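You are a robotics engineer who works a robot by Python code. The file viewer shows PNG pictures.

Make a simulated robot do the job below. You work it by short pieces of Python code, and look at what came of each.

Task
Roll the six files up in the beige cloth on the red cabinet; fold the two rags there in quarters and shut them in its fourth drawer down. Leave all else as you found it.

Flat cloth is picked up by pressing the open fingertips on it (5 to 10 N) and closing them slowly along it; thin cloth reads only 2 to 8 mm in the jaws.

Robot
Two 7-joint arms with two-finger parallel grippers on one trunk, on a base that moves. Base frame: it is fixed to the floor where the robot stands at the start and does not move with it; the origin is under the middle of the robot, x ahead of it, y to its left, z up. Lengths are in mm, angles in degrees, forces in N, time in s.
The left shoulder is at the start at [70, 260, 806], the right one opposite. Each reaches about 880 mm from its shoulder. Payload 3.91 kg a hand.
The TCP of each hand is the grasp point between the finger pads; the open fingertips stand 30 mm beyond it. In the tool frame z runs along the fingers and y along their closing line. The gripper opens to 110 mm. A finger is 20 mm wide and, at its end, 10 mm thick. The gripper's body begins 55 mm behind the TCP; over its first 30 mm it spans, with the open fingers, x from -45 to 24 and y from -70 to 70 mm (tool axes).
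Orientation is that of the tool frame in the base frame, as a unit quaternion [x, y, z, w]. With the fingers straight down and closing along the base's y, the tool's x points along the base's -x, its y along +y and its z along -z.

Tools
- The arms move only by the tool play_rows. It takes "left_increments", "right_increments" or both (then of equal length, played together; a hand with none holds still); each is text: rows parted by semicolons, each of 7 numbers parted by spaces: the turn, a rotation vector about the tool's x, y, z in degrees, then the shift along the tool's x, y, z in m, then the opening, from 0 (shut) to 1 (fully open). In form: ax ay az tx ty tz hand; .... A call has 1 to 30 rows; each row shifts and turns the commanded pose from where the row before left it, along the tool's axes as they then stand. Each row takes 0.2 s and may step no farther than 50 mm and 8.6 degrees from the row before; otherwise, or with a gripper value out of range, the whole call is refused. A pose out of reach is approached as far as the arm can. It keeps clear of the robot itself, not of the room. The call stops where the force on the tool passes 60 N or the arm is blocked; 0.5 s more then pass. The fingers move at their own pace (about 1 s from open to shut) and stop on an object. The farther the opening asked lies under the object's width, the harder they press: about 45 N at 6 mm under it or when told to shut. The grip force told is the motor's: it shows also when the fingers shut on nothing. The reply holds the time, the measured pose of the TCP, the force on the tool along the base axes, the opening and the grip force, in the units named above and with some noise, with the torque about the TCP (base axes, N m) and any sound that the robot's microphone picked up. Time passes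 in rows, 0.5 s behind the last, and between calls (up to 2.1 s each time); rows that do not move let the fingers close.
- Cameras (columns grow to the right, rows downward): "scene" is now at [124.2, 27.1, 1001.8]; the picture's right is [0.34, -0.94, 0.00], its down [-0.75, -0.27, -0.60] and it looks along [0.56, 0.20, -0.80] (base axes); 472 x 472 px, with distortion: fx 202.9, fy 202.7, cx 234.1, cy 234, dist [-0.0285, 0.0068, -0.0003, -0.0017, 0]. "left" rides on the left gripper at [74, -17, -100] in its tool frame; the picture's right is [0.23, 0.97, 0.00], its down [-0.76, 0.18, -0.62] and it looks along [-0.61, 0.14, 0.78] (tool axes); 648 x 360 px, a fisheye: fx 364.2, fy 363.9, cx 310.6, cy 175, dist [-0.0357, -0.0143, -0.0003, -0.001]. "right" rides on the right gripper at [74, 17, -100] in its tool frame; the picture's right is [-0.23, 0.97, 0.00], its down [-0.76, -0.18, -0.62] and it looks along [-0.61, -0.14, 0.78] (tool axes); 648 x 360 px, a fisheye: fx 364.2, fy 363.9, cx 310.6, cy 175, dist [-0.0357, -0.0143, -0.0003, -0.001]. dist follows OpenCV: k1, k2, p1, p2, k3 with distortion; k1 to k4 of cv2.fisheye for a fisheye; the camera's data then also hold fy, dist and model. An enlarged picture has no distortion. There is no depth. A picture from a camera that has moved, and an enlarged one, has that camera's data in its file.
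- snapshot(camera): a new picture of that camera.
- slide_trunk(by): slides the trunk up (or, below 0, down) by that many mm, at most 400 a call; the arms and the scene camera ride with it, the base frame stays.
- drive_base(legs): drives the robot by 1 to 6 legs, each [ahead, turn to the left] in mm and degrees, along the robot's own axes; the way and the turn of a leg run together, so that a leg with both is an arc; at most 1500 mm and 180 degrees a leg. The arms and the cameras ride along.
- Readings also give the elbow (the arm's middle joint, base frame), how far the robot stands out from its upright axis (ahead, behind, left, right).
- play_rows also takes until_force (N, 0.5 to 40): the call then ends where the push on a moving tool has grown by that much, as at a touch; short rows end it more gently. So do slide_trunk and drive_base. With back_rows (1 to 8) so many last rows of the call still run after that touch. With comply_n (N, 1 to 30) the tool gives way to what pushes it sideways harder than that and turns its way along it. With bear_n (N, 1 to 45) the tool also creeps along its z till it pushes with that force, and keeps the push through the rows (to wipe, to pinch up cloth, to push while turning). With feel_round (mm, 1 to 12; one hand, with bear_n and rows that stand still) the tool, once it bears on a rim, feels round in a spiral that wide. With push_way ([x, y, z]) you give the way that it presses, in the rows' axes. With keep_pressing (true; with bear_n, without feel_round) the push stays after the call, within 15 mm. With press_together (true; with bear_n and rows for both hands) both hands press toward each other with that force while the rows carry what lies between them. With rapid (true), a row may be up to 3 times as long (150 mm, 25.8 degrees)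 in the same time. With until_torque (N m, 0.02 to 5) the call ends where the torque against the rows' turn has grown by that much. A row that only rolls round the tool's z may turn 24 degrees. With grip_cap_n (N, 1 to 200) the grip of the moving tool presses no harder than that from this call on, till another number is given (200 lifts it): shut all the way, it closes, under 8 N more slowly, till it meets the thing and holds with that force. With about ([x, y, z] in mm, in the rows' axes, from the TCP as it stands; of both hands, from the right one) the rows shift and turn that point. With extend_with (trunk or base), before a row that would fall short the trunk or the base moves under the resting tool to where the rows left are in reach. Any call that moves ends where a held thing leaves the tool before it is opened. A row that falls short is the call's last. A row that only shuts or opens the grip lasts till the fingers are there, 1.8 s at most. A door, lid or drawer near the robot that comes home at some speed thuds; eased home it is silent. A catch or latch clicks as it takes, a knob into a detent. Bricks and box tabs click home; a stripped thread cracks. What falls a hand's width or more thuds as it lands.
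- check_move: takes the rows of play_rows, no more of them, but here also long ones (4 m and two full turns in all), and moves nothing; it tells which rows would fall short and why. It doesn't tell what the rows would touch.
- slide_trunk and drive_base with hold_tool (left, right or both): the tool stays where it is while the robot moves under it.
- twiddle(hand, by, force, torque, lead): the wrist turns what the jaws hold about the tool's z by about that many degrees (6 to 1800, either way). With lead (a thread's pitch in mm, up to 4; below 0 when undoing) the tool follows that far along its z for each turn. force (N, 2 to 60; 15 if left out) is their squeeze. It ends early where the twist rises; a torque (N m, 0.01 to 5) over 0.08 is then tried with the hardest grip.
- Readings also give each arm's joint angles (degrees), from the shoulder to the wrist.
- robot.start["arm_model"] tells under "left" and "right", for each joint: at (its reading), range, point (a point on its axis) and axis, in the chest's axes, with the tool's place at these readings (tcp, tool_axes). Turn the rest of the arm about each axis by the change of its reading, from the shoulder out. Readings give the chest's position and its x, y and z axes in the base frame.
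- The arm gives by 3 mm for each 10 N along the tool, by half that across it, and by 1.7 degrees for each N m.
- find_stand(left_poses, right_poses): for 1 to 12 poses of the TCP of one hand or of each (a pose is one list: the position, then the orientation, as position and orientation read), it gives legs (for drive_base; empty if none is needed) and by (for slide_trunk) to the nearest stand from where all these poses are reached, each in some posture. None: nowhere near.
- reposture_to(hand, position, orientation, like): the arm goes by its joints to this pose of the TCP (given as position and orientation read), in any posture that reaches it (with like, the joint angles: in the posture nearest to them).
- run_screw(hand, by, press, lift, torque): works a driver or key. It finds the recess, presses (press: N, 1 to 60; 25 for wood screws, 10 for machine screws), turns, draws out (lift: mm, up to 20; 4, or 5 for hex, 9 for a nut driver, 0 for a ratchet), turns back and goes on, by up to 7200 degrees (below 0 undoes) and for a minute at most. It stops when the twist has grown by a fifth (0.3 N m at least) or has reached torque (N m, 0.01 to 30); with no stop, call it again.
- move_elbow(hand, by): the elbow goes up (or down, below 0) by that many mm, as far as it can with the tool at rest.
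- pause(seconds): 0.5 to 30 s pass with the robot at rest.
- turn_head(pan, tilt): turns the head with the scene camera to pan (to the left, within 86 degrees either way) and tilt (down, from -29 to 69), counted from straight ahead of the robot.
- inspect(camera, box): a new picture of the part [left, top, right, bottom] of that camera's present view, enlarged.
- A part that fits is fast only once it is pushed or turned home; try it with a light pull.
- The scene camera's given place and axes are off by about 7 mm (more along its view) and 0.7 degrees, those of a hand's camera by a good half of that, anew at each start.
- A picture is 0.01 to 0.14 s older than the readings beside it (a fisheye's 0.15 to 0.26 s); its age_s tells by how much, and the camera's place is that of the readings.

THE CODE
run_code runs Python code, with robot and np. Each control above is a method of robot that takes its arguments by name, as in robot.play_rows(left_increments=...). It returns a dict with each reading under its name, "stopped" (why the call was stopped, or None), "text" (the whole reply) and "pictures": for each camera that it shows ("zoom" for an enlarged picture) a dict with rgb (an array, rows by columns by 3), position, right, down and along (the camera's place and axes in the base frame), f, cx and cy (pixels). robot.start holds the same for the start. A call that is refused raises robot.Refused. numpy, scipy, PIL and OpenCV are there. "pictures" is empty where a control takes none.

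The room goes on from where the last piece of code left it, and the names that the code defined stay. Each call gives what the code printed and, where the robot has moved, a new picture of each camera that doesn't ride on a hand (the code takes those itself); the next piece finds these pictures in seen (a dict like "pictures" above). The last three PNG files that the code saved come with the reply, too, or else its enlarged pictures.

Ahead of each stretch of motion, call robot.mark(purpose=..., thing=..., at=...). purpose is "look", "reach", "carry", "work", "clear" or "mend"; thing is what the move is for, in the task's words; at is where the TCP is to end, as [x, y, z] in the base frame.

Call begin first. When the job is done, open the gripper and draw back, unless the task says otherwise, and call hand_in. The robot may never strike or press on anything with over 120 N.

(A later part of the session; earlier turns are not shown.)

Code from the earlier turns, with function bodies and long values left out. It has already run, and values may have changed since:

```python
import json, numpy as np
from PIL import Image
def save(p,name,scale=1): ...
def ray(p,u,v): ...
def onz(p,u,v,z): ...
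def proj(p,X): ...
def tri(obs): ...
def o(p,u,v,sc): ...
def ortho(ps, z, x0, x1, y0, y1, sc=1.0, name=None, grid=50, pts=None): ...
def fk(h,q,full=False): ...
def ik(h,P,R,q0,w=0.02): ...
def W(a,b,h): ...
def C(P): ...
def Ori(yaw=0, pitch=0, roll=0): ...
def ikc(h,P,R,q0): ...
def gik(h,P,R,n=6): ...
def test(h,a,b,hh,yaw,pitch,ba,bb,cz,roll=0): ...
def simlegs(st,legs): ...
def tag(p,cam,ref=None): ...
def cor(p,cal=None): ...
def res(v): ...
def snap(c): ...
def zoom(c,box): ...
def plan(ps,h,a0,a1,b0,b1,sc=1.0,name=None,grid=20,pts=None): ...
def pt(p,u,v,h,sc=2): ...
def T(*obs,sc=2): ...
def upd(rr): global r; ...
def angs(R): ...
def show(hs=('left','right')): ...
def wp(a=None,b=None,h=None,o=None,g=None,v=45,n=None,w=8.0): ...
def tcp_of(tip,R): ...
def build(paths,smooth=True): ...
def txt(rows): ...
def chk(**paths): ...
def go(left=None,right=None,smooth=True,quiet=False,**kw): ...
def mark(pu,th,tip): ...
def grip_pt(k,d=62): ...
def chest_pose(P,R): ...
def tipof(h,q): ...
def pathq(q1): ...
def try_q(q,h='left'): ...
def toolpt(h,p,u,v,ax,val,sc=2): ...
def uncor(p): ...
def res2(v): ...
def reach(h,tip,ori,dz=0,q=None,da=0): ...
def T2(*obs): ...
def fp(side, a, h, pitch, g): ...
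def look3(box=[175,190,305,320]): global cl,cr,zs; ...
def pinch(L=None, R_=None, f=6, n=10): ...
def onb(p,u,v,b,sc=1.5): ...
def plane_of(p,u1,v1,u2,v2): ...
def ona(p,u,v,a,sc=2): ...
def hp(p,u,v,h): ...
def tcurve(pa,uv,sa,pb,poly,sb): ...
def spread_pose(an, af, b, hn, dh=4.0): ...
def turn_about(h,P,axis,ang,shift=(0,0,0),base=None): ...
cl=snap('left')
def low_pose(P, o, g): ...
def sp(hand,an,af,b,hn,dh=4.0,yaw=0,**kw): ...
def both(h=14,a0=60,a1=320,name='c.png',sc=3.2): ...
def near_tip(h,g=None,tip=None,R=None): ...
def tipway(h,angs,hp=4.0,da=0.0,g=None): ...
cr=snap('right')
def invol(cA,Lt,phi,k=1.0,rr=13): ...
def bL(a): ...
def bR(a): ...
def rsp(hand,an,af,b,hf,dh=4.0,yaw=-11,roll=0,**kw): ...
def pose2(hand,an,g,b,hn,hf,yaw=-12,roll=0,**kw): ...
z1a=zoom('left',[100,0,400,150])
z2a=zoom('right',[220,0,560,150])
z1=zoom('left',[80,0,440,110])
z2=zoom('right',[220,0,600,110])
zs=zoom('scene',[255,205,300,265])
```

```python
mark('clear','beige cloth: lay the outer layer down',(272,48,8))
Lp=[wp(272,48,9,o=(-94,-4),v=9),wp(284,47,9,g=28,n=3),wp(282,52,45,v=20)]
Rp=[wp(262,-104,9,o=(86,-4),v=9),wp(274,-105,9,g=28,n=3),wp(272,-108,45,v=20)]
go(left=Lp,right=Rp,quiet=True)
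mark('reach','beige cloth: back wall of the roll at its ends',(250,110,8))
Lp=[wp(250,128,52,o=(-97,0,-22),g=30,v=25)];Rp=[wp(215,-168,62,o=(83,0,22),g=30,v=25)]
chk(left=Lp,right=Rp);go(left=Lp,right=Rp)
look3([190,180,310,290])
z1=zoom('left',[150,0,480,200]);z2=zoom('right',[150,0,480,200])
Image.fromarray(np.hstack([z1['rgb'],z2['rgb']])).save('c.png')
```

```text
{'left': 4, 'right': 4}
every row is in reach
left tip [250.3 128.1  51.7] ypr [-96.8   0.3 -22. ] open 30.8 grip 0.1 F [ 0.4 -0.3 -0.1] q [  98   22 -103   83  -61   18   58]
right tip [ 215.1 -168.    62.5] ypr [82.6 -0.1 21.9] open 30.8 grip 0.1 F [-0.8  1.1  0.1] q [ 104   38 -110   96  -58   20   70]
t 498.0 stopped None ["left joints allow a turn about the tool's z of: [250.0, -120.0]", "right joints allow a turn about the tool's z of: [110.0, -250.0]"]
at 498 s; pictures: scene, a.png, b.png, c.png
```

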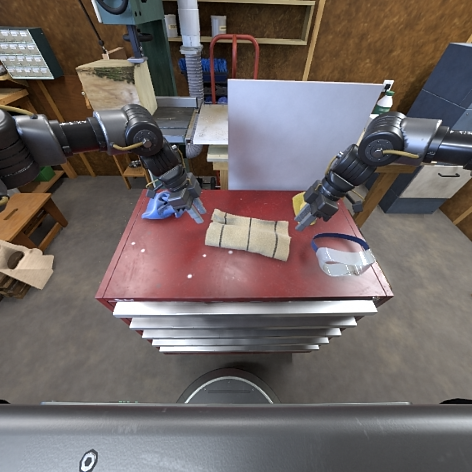

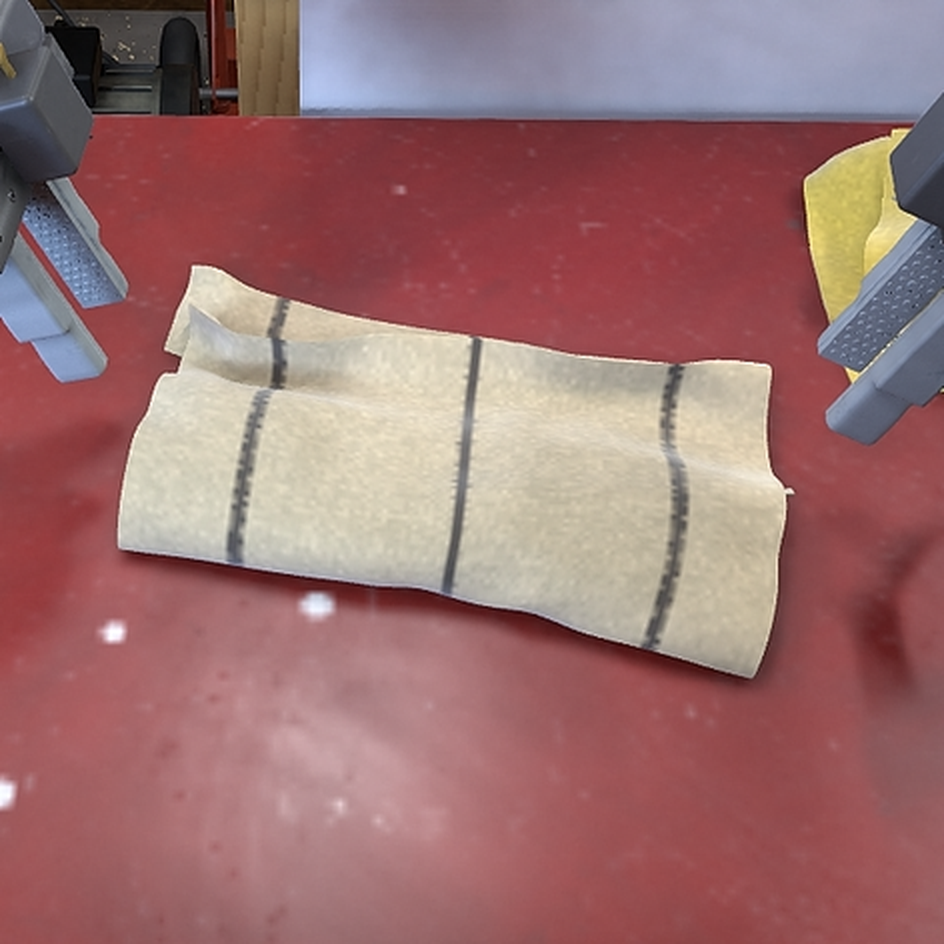

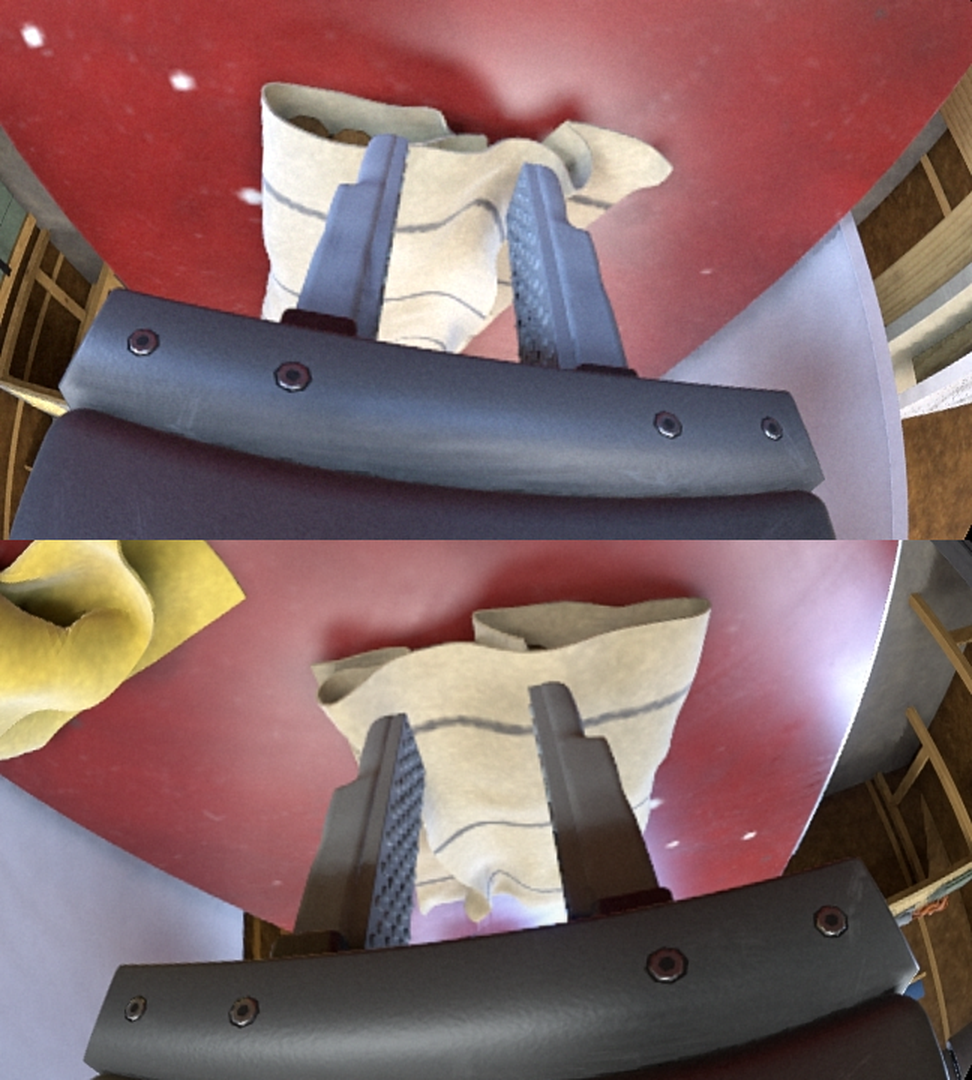

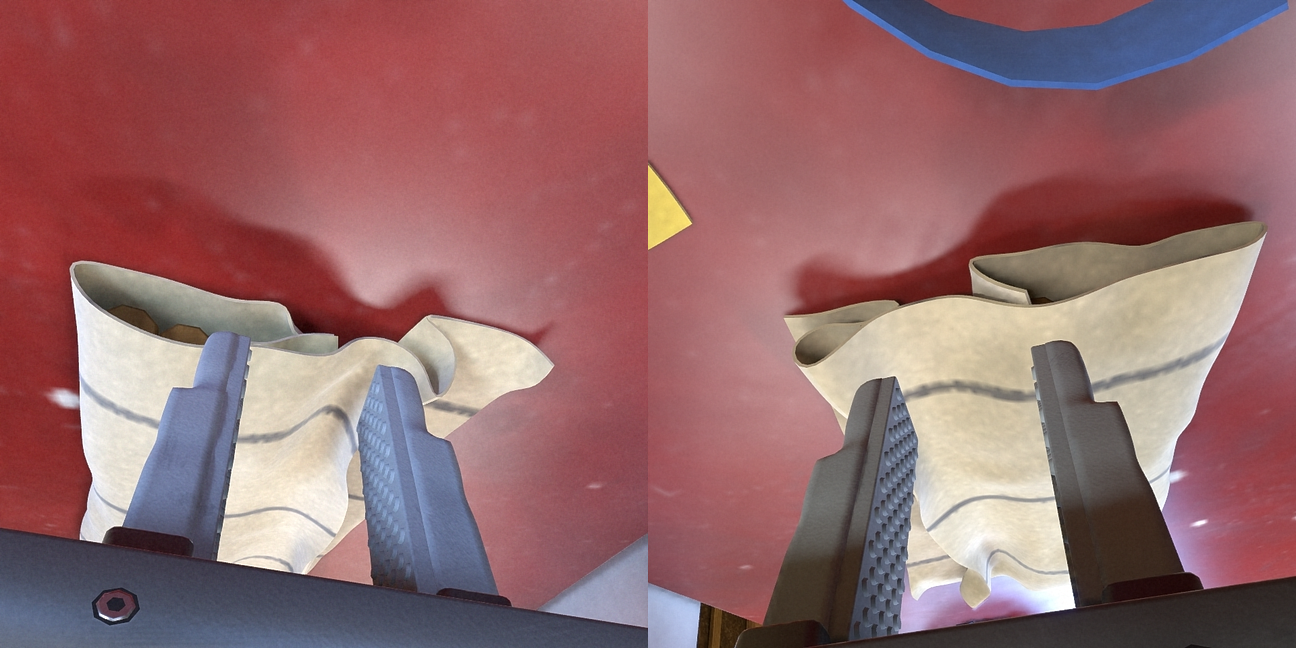

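```python
zl1=zoom('left',[160,35,360,135]);zr1=zoom('right',[260,20,490,120])
A=Image.fromarray(zl1['rgb']).resize((1296,1296),Image.LANCZOS).crop((0,300,1296,950));B=Image.fromarray(zr1['rgb']).resize((1296,1296),Image.LANCZOS).crop((0,300,1296,950))
Image.fromarray(np.vstack([np.array(A),np.array(B)])).save('a.png')
plan(cl,1,130,360,20,160,4,'t1.png');plan(cr,1,100,330,-200,-60,4,'t2.png')
Image.fromarray(np.hstack([np.array(Image.open('t1.png')),np.array(Image.open('t2.png'))])).save('b.png')
import os;os.remove('t1.png');os.remove('t2.png')
```

```text
at 498 s; pictures: a.png, b.png
```

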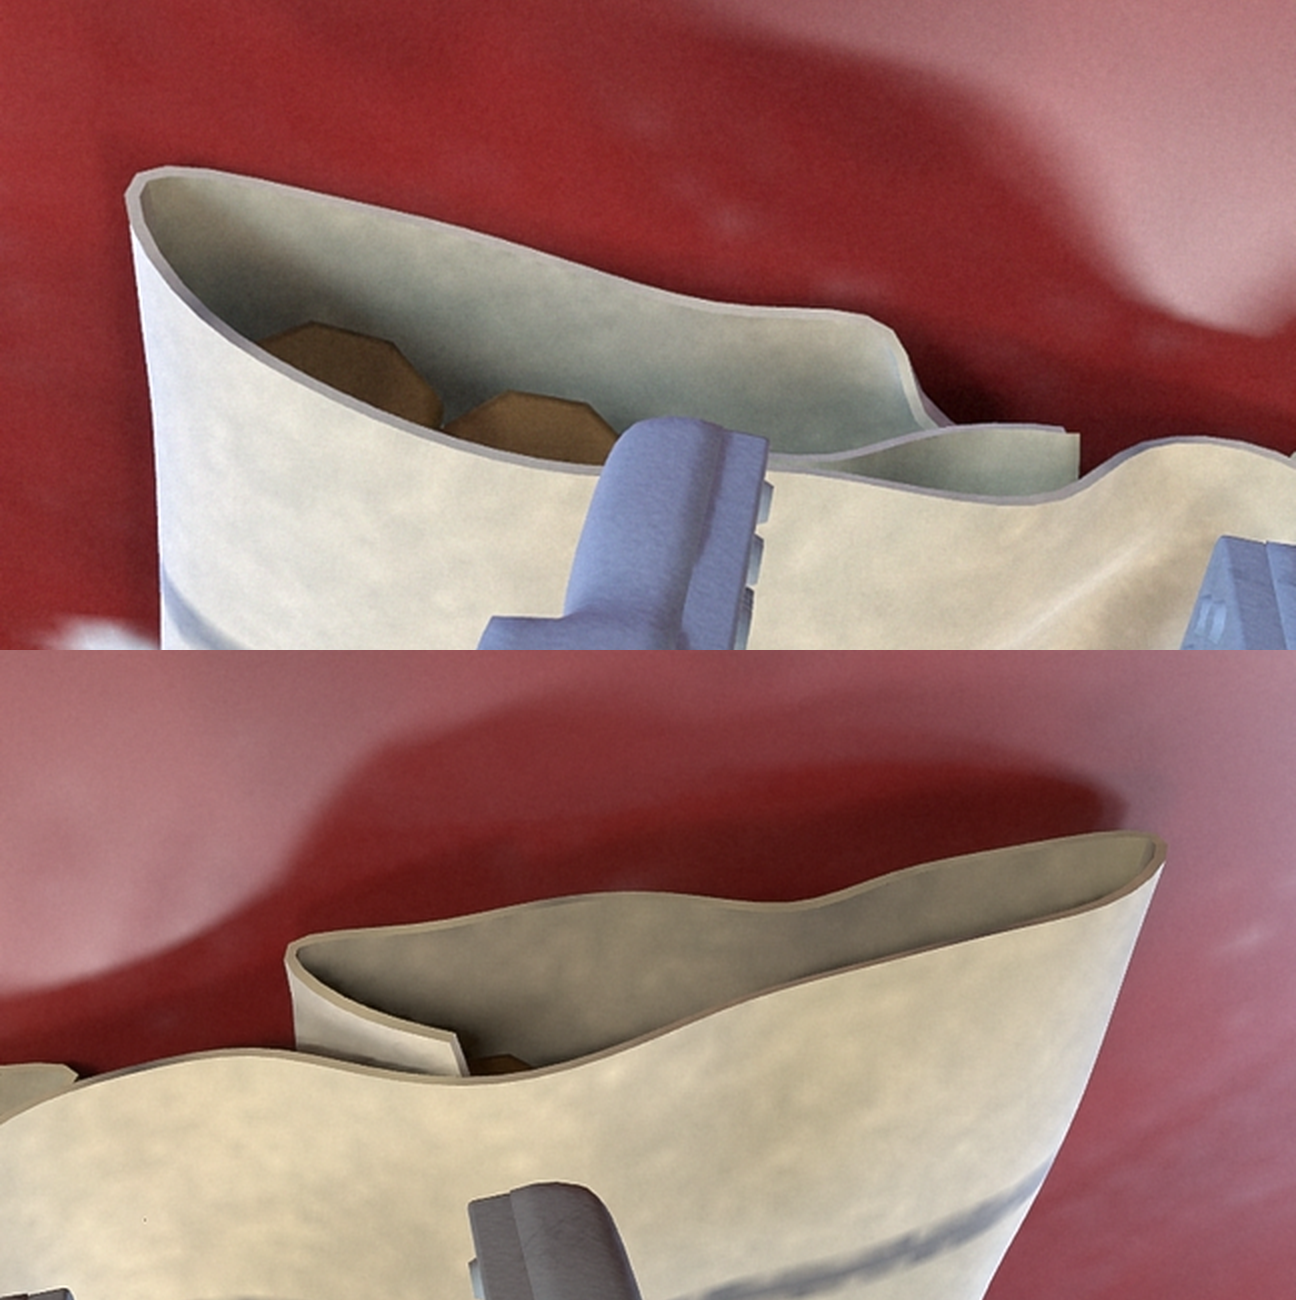

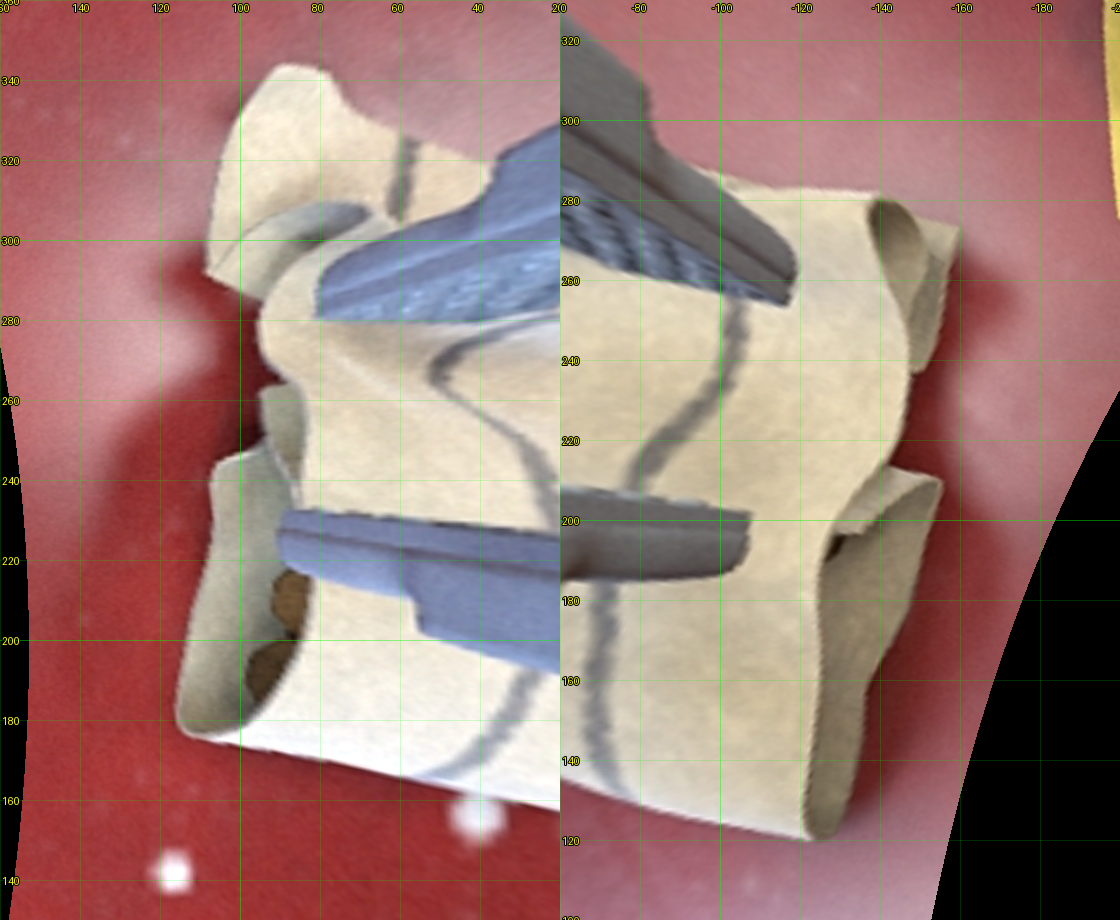

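```python
Lp=[wp(248,111,40,o=(-99,0,-15),g=32,v=15),wp(248,102,6.5,v=9),wp(n=1)]
Rp=[wp(210,-152,42,o=(79,0,15),g=34,v=15),wp(210,-143,6.5,v=9),wp(n=1)]
go(left=Lp,right=Rp)
look3([190,180,310,290])
z1=zoom('left',[150,0,480,200]);z2=zoom('right',[150,0,480,200])
Image.fromarray(np.hstack([z1['rgb'],z2['rgb']])).save('c.png')
```

```text
left tip [248.  101.7   7.3] ypr [-99.   -0.2 -14.9] open 30.8 grip 0.0 F [ 0.3 -0.5  0. ] q [  96   14 -108   78  -62   15   58]
right tip [ 210.2 -143.1    6.7] ypr [79.3  0.2 15.2] open 33.8 grip 0.1 F [-0.9  0.6  0.4] q [  99   31 -112   96  -58   12   78]
t 499.9 stopped None ["left joints allow a turn about the tool's z of: [250.0, -120.0]", "right joints allow a turn about the tool's z of: [100.0, -260.0]"]
at 500 s; pictures: scene, a.png, b.png, c.png
```

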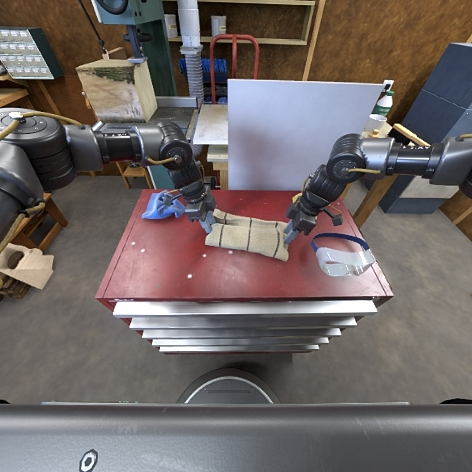

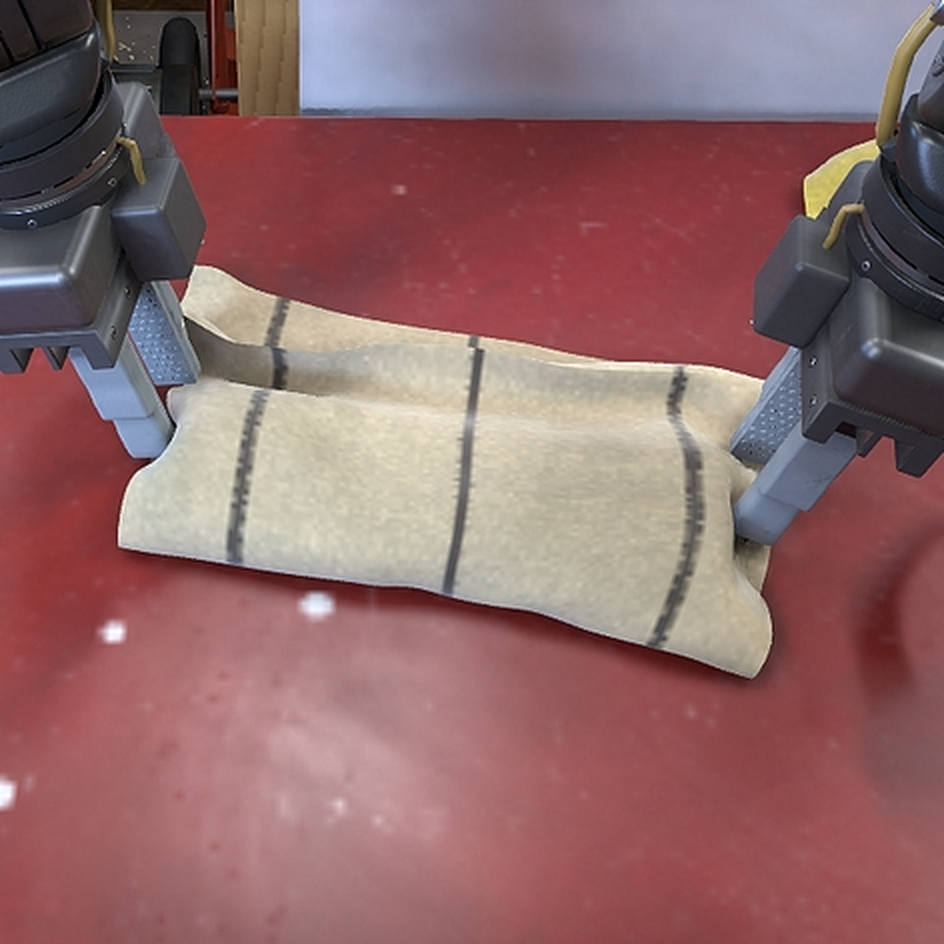

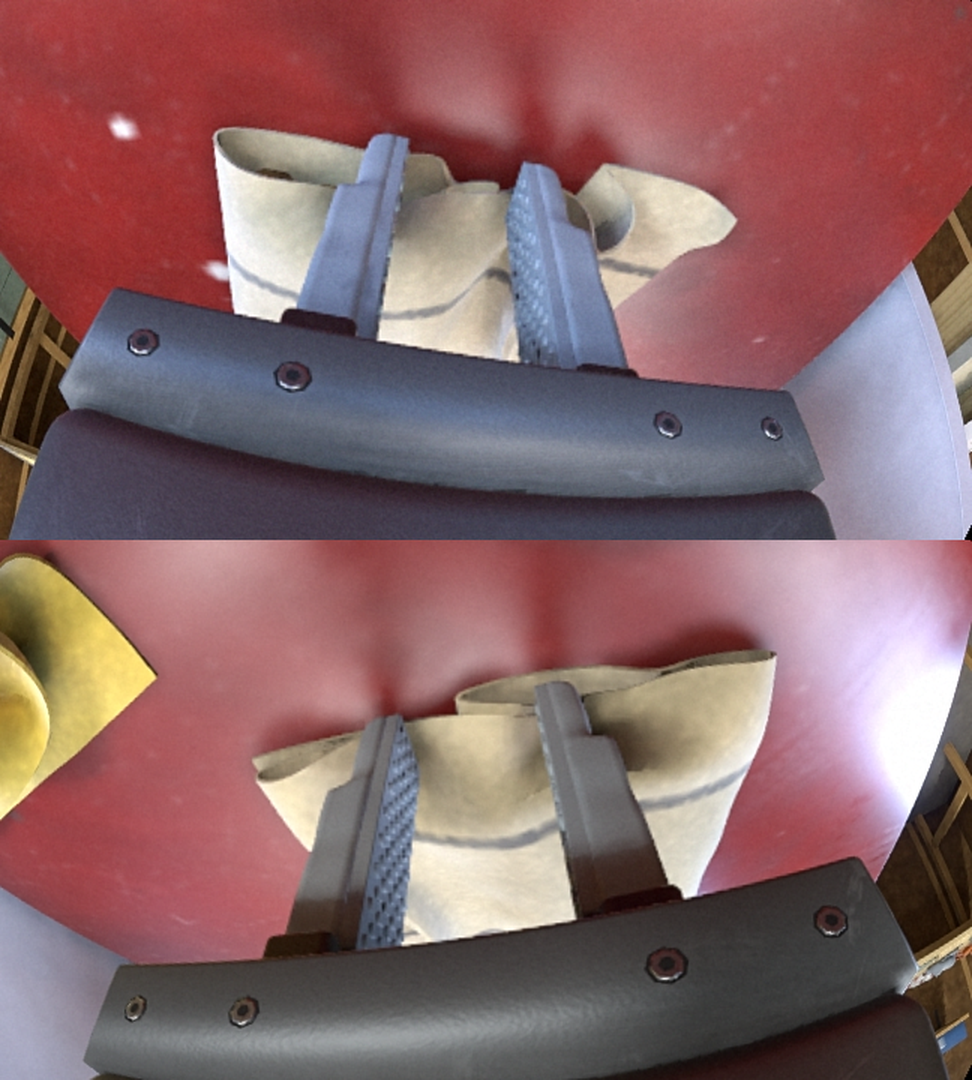

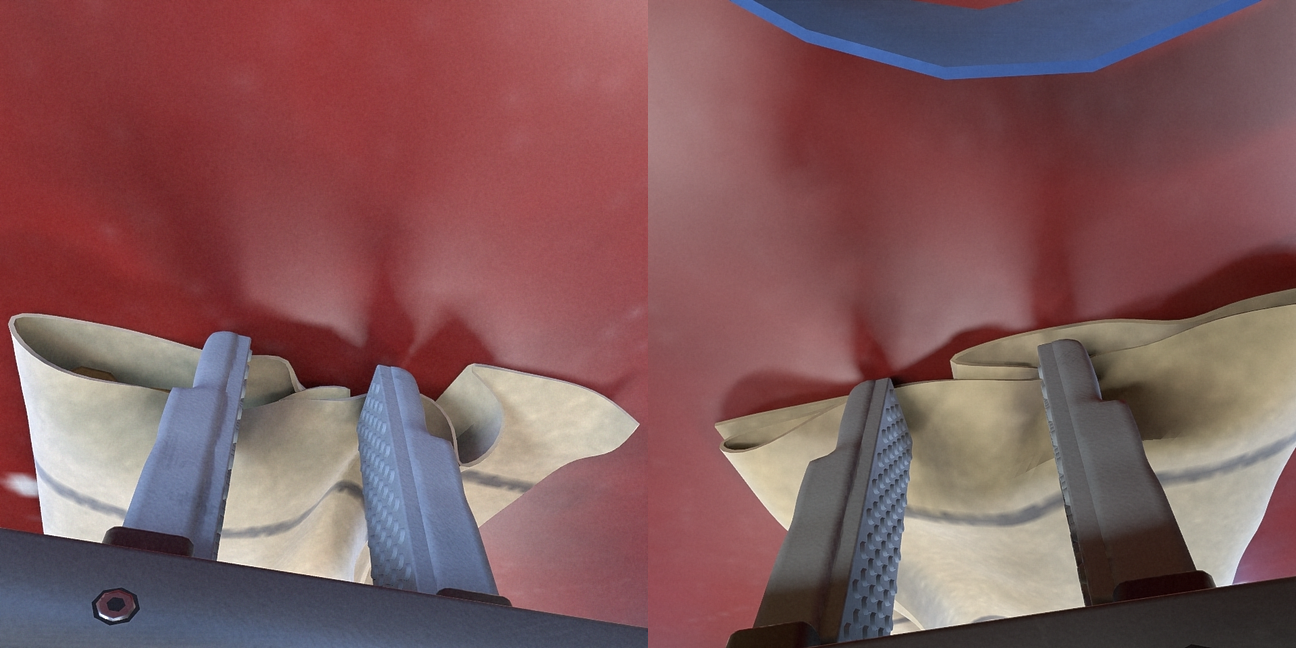

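```python
mark('work','beige cloth: grip the back wall at both ends',(248,98,6))
go(left=[wp(248,97.5,6,n=1),wp(g=0,n=5),wp(n=1)],right=[wp(210,-142.5,6,n=1),wp(g=0,n=5),wp(n=1)])
look3([190,180,310,290])
z1=zoom('left',[200,30,420,170]);z2=zoom('right',[200,30,420,170])
Image.fromarray(np.hstack([z1['rgb'],z2['rgb']])).save('c.png')
```

```text
left tip [247.6  97.4   5.8] ypr [-98.9  -0.3 -15. ] open 5.2 grip 6.6 F [ 0.4 -0.6  1. ] q [  96   13 -107   78  -62   15   58]
right tip [ 209.8 -142.5    6.3] ypr [79.3 -0.  15.3] open 4.4 grip 7.9 F [-0.8  0.7  1.5] q [  99   31 -112   96  -58   12   78]
t 507.0 stopped None ["left joints allow a turn about the tool's z of: [250.0, -120.0]", "right joints allow a turn about the tool's z of: [100.0, -260.0]"]
at 507 s; pictures: scene, a.png, b.png, c.png
```

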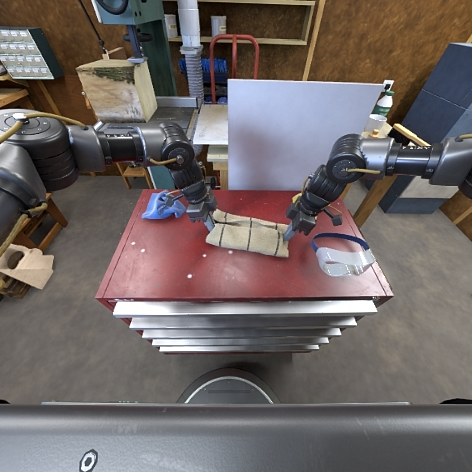

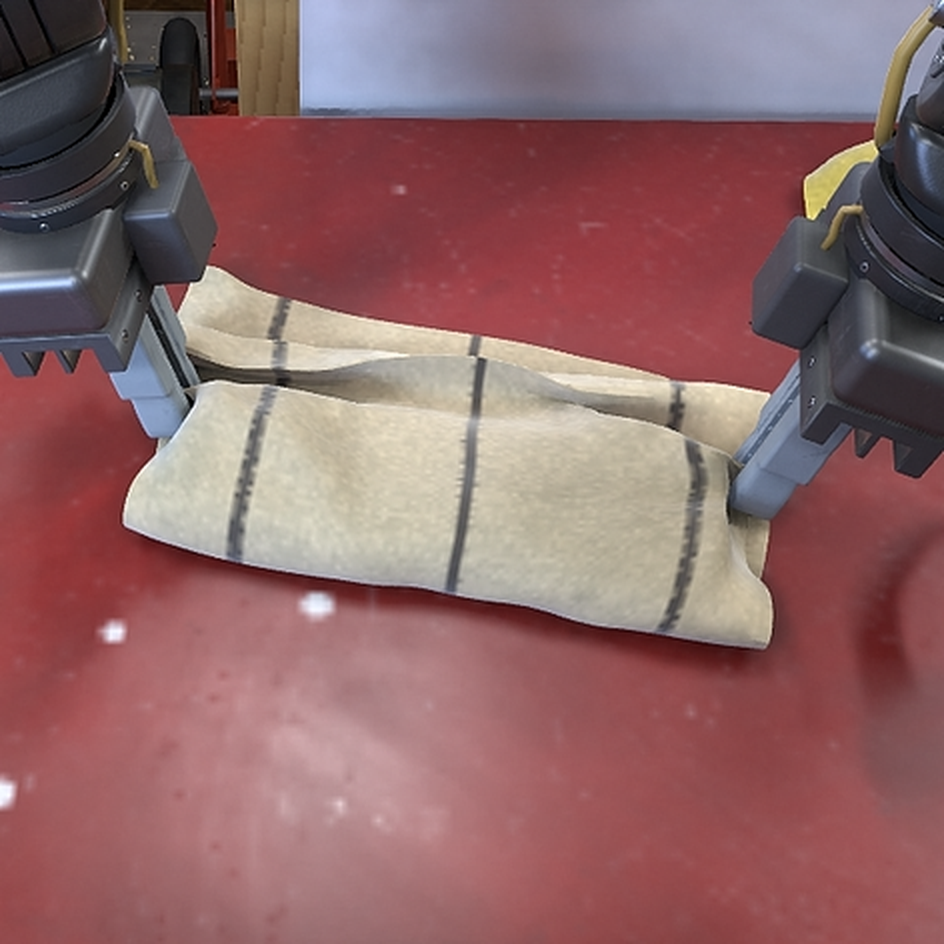

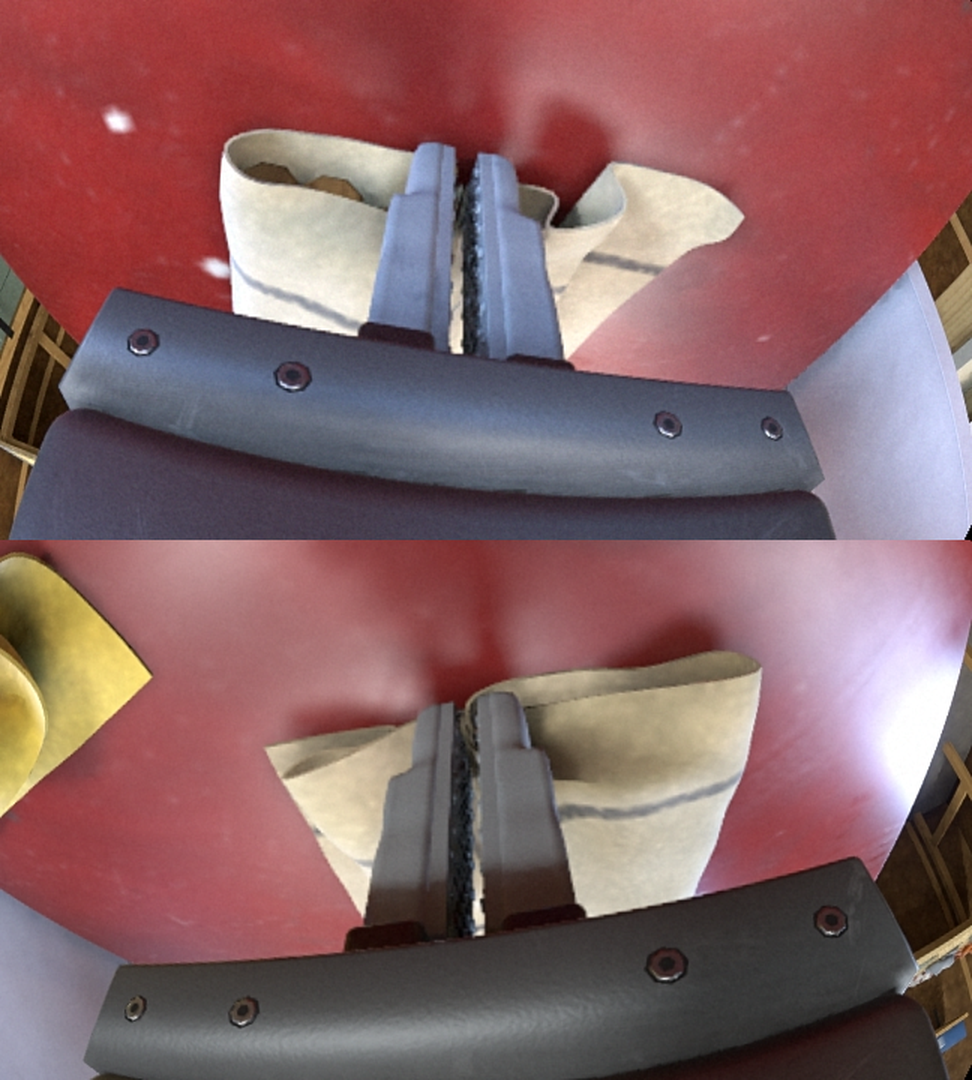

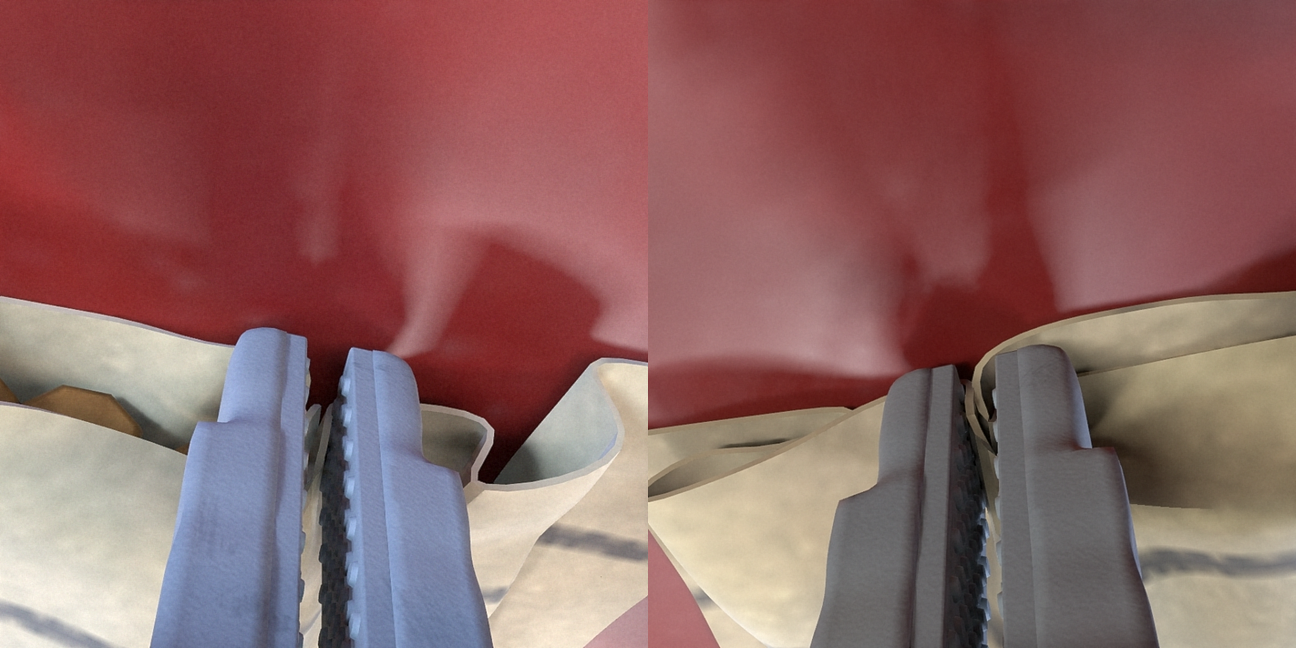

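```python
mark('work','beige cloth: roll it over toward me',(135,115,10))
go(left=[wp(g=0,n=2),wp(240,101,32,v=9)],right=[wp(g=0,n=2),wp(204,-143,32,v=9)])
look3([190,180,310,290])
z1=zoom('left',[120,0,480,200]);z2=zoom('right',[180,0,540,200])
Image.fromarray(np.hstack([z1['rgb'],z2['rgb']])).save('c.png')
```

```text
left tip [239.9 100.7  31.3] ypr [-98.8  -0.2 -15. ] open 2.8 grip 45.0 F [-0.1 -0.5 -1. ] q [  98   15 -106   81  -64   16   60]
right tip [ 204.1 -142.7   31.2] ypr [79.3  0.  15.2] open 4.2 grip 7.1 F [-1.1  1.1 -0.6] q [ 102   32 -111   98  -60   14   80]
t 509.1 stopped None ["left joints allow a turn about the tool's z of: [250.0, -120.0]", "right joints allow a turn about the tool's z of: [100.0, -260.0]"]
at 509 s; pictures: scene, a.png, b.png, c.png
```

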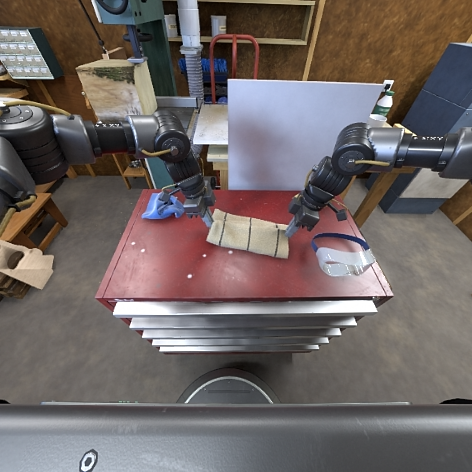

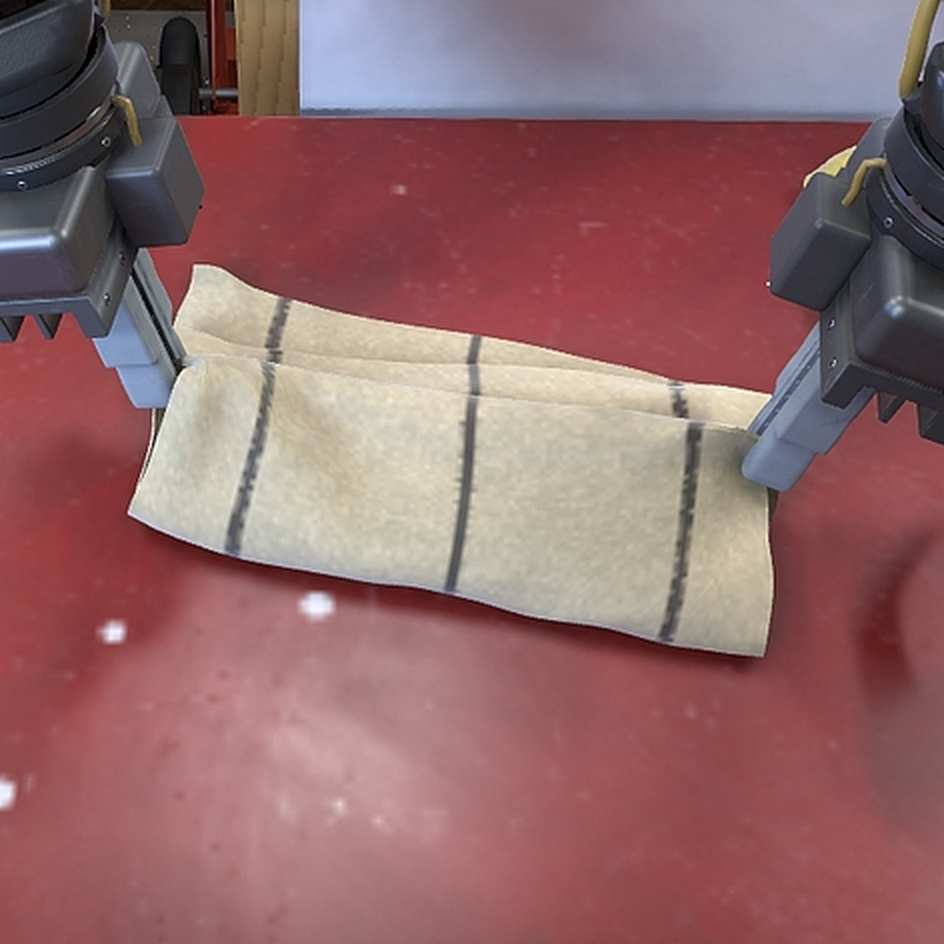

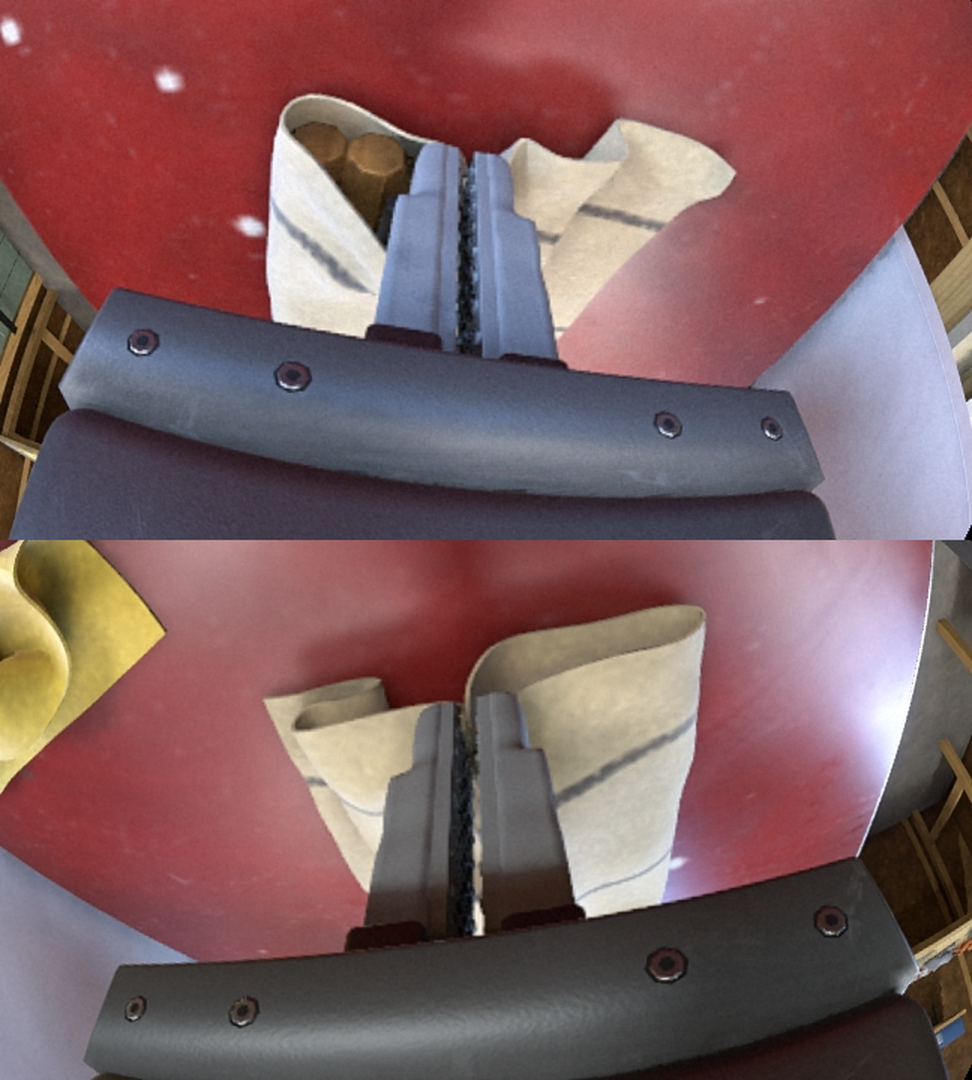

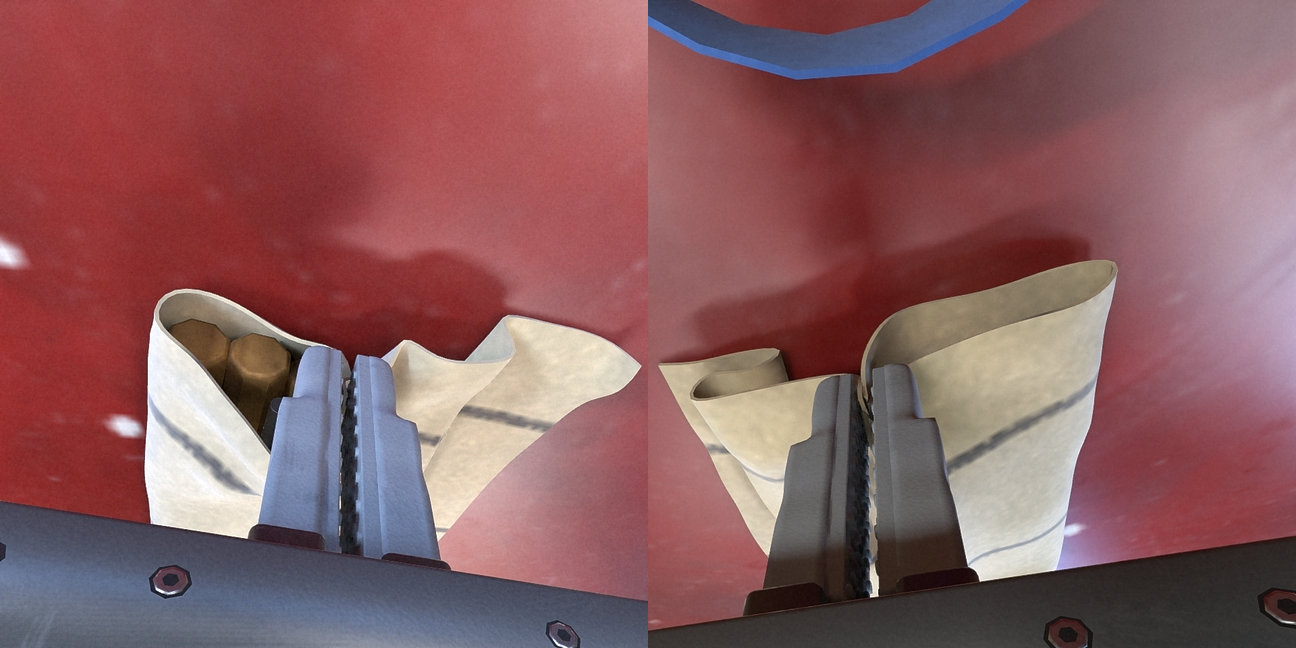

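```python
go(left=[wp(226,104,48,v=8),wp(200,108,56,v=8)],right=[wp(190,-142,56,v=8),wp(162,-138,68,v=8)])
look3([185,175,315,300])
z1=zoom('left',[150,0,480,200]);z2=zoom('right',[150,0,480,200])
Image.fromarray(np.hstack([z1['rgb'],z2['rgb']])).save('c.png')
```

```text
left tip [200.  108.8  56. ] ypr [-99.   -0.2 -14.9] open 2.8 grip 44.7 F [-0.1 -0.7 -2. ] q [ 101   20 -103   94  -65   13   68]
right tip [ 161.5 -137.6   67.4] ypr [79.2  0.1 15.1] open 4.2 grip 7.7 F [-0.6  1.6 -1.6] q [ 106   34 -109  110  -62   13   88]
t 511.2 stopped None ["left joints allow a turn about the tool's z of: [250.0, -110.0]", "right joints allow a turn about the tool's z of: [80.0, -270.0]"]
at 511 s; pictures: scene, a.png, b.png, c.png
```

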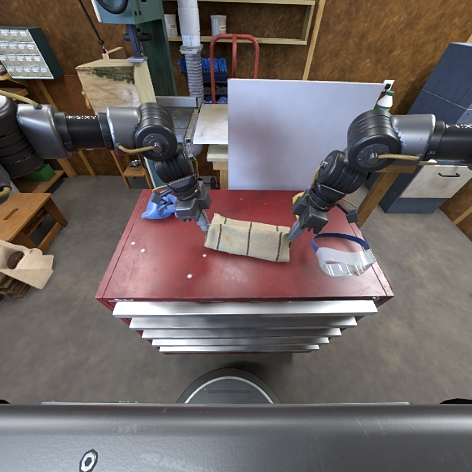

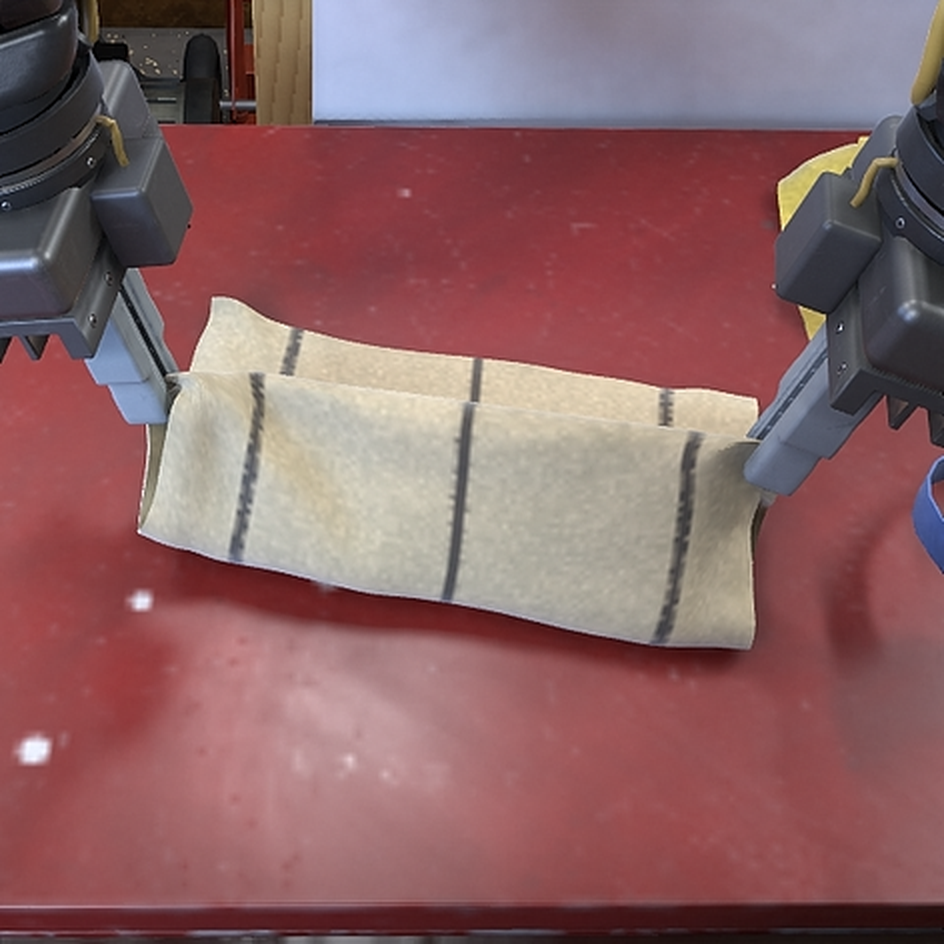

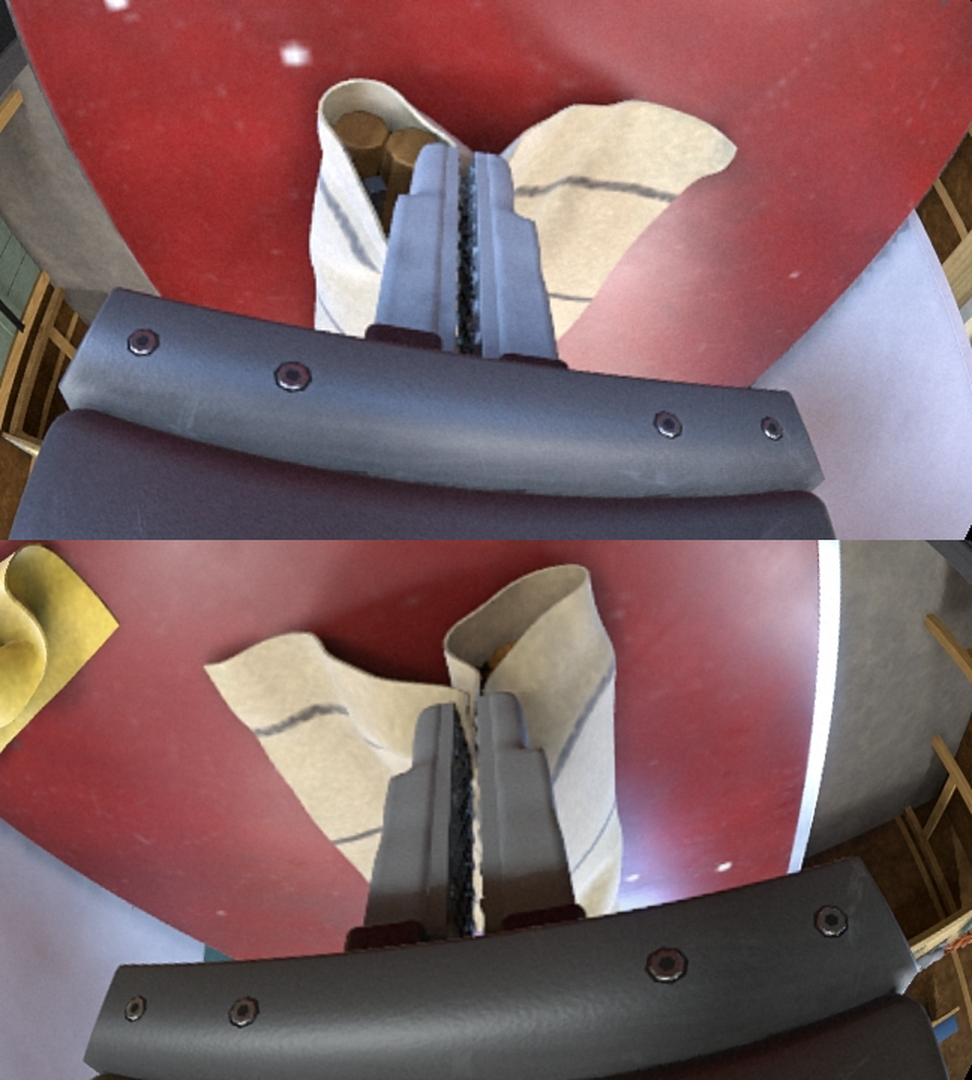

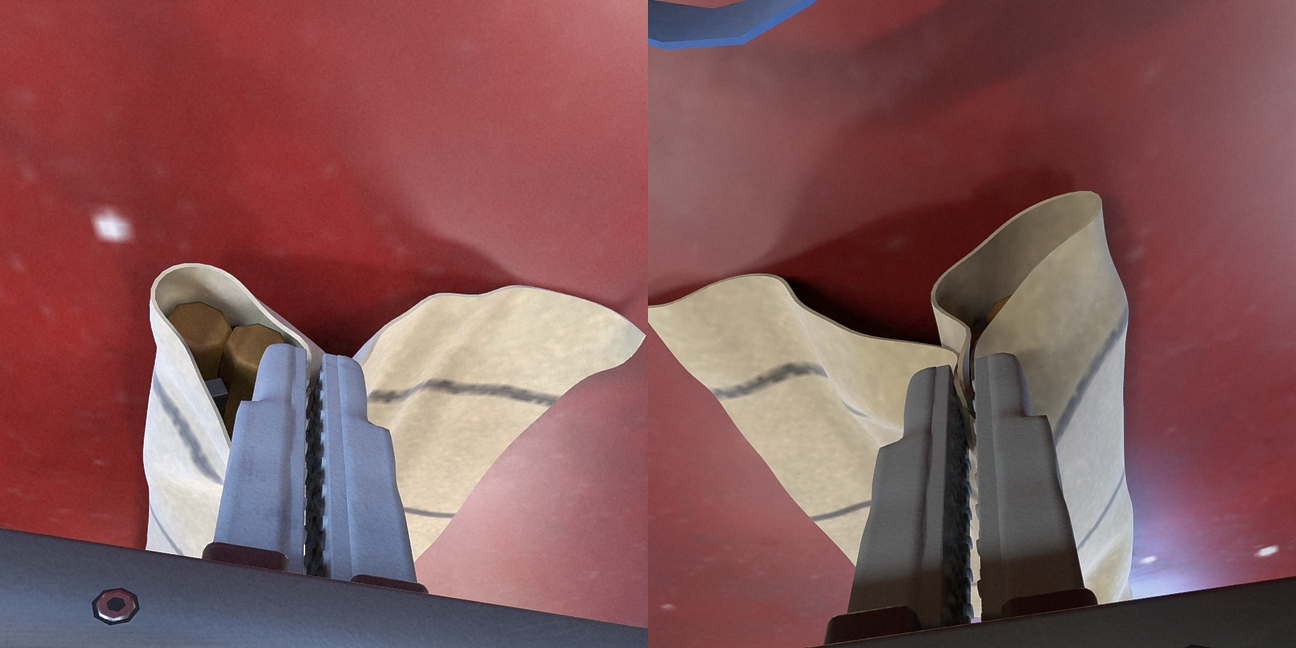

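```python
go(left=[wp(184,111,78,v=8)],right=[wp(152,-136,86,v=8)])
look3([180,165,320,300])
z1=zoom('left',[150,0,480,200]);z2=zoom('right',[150,0,480,200])
Image.fromarray(np.hstack([z1['rgb'],z2['rgb']])).save('c.png')
```

```text
left tip [183.9 110.3  77.9] ypr [-99.   -0.2 -14.9] open 2.8 grip 44.5 F [ 0.1 -0.8 -1.9] q [ 103   21 -101   99  -67   14   71]
right tip [ 152.1 -136.4   86. ] ypr [79.3  0.1 15.1] open 4.2 grip 8.0 F [-0.6  1.7 -2. ] q [ 108   35 -108  112  -63   14   91]
t 512.6 stopped None ["left joints allow a turn about the tool's z of: [260.0, -100.0]", "right joints allow a turn about the tool's z of: [80.0, -270.0]"]
at 513 s; pictures: scene, a.png, b.png, c.png
```

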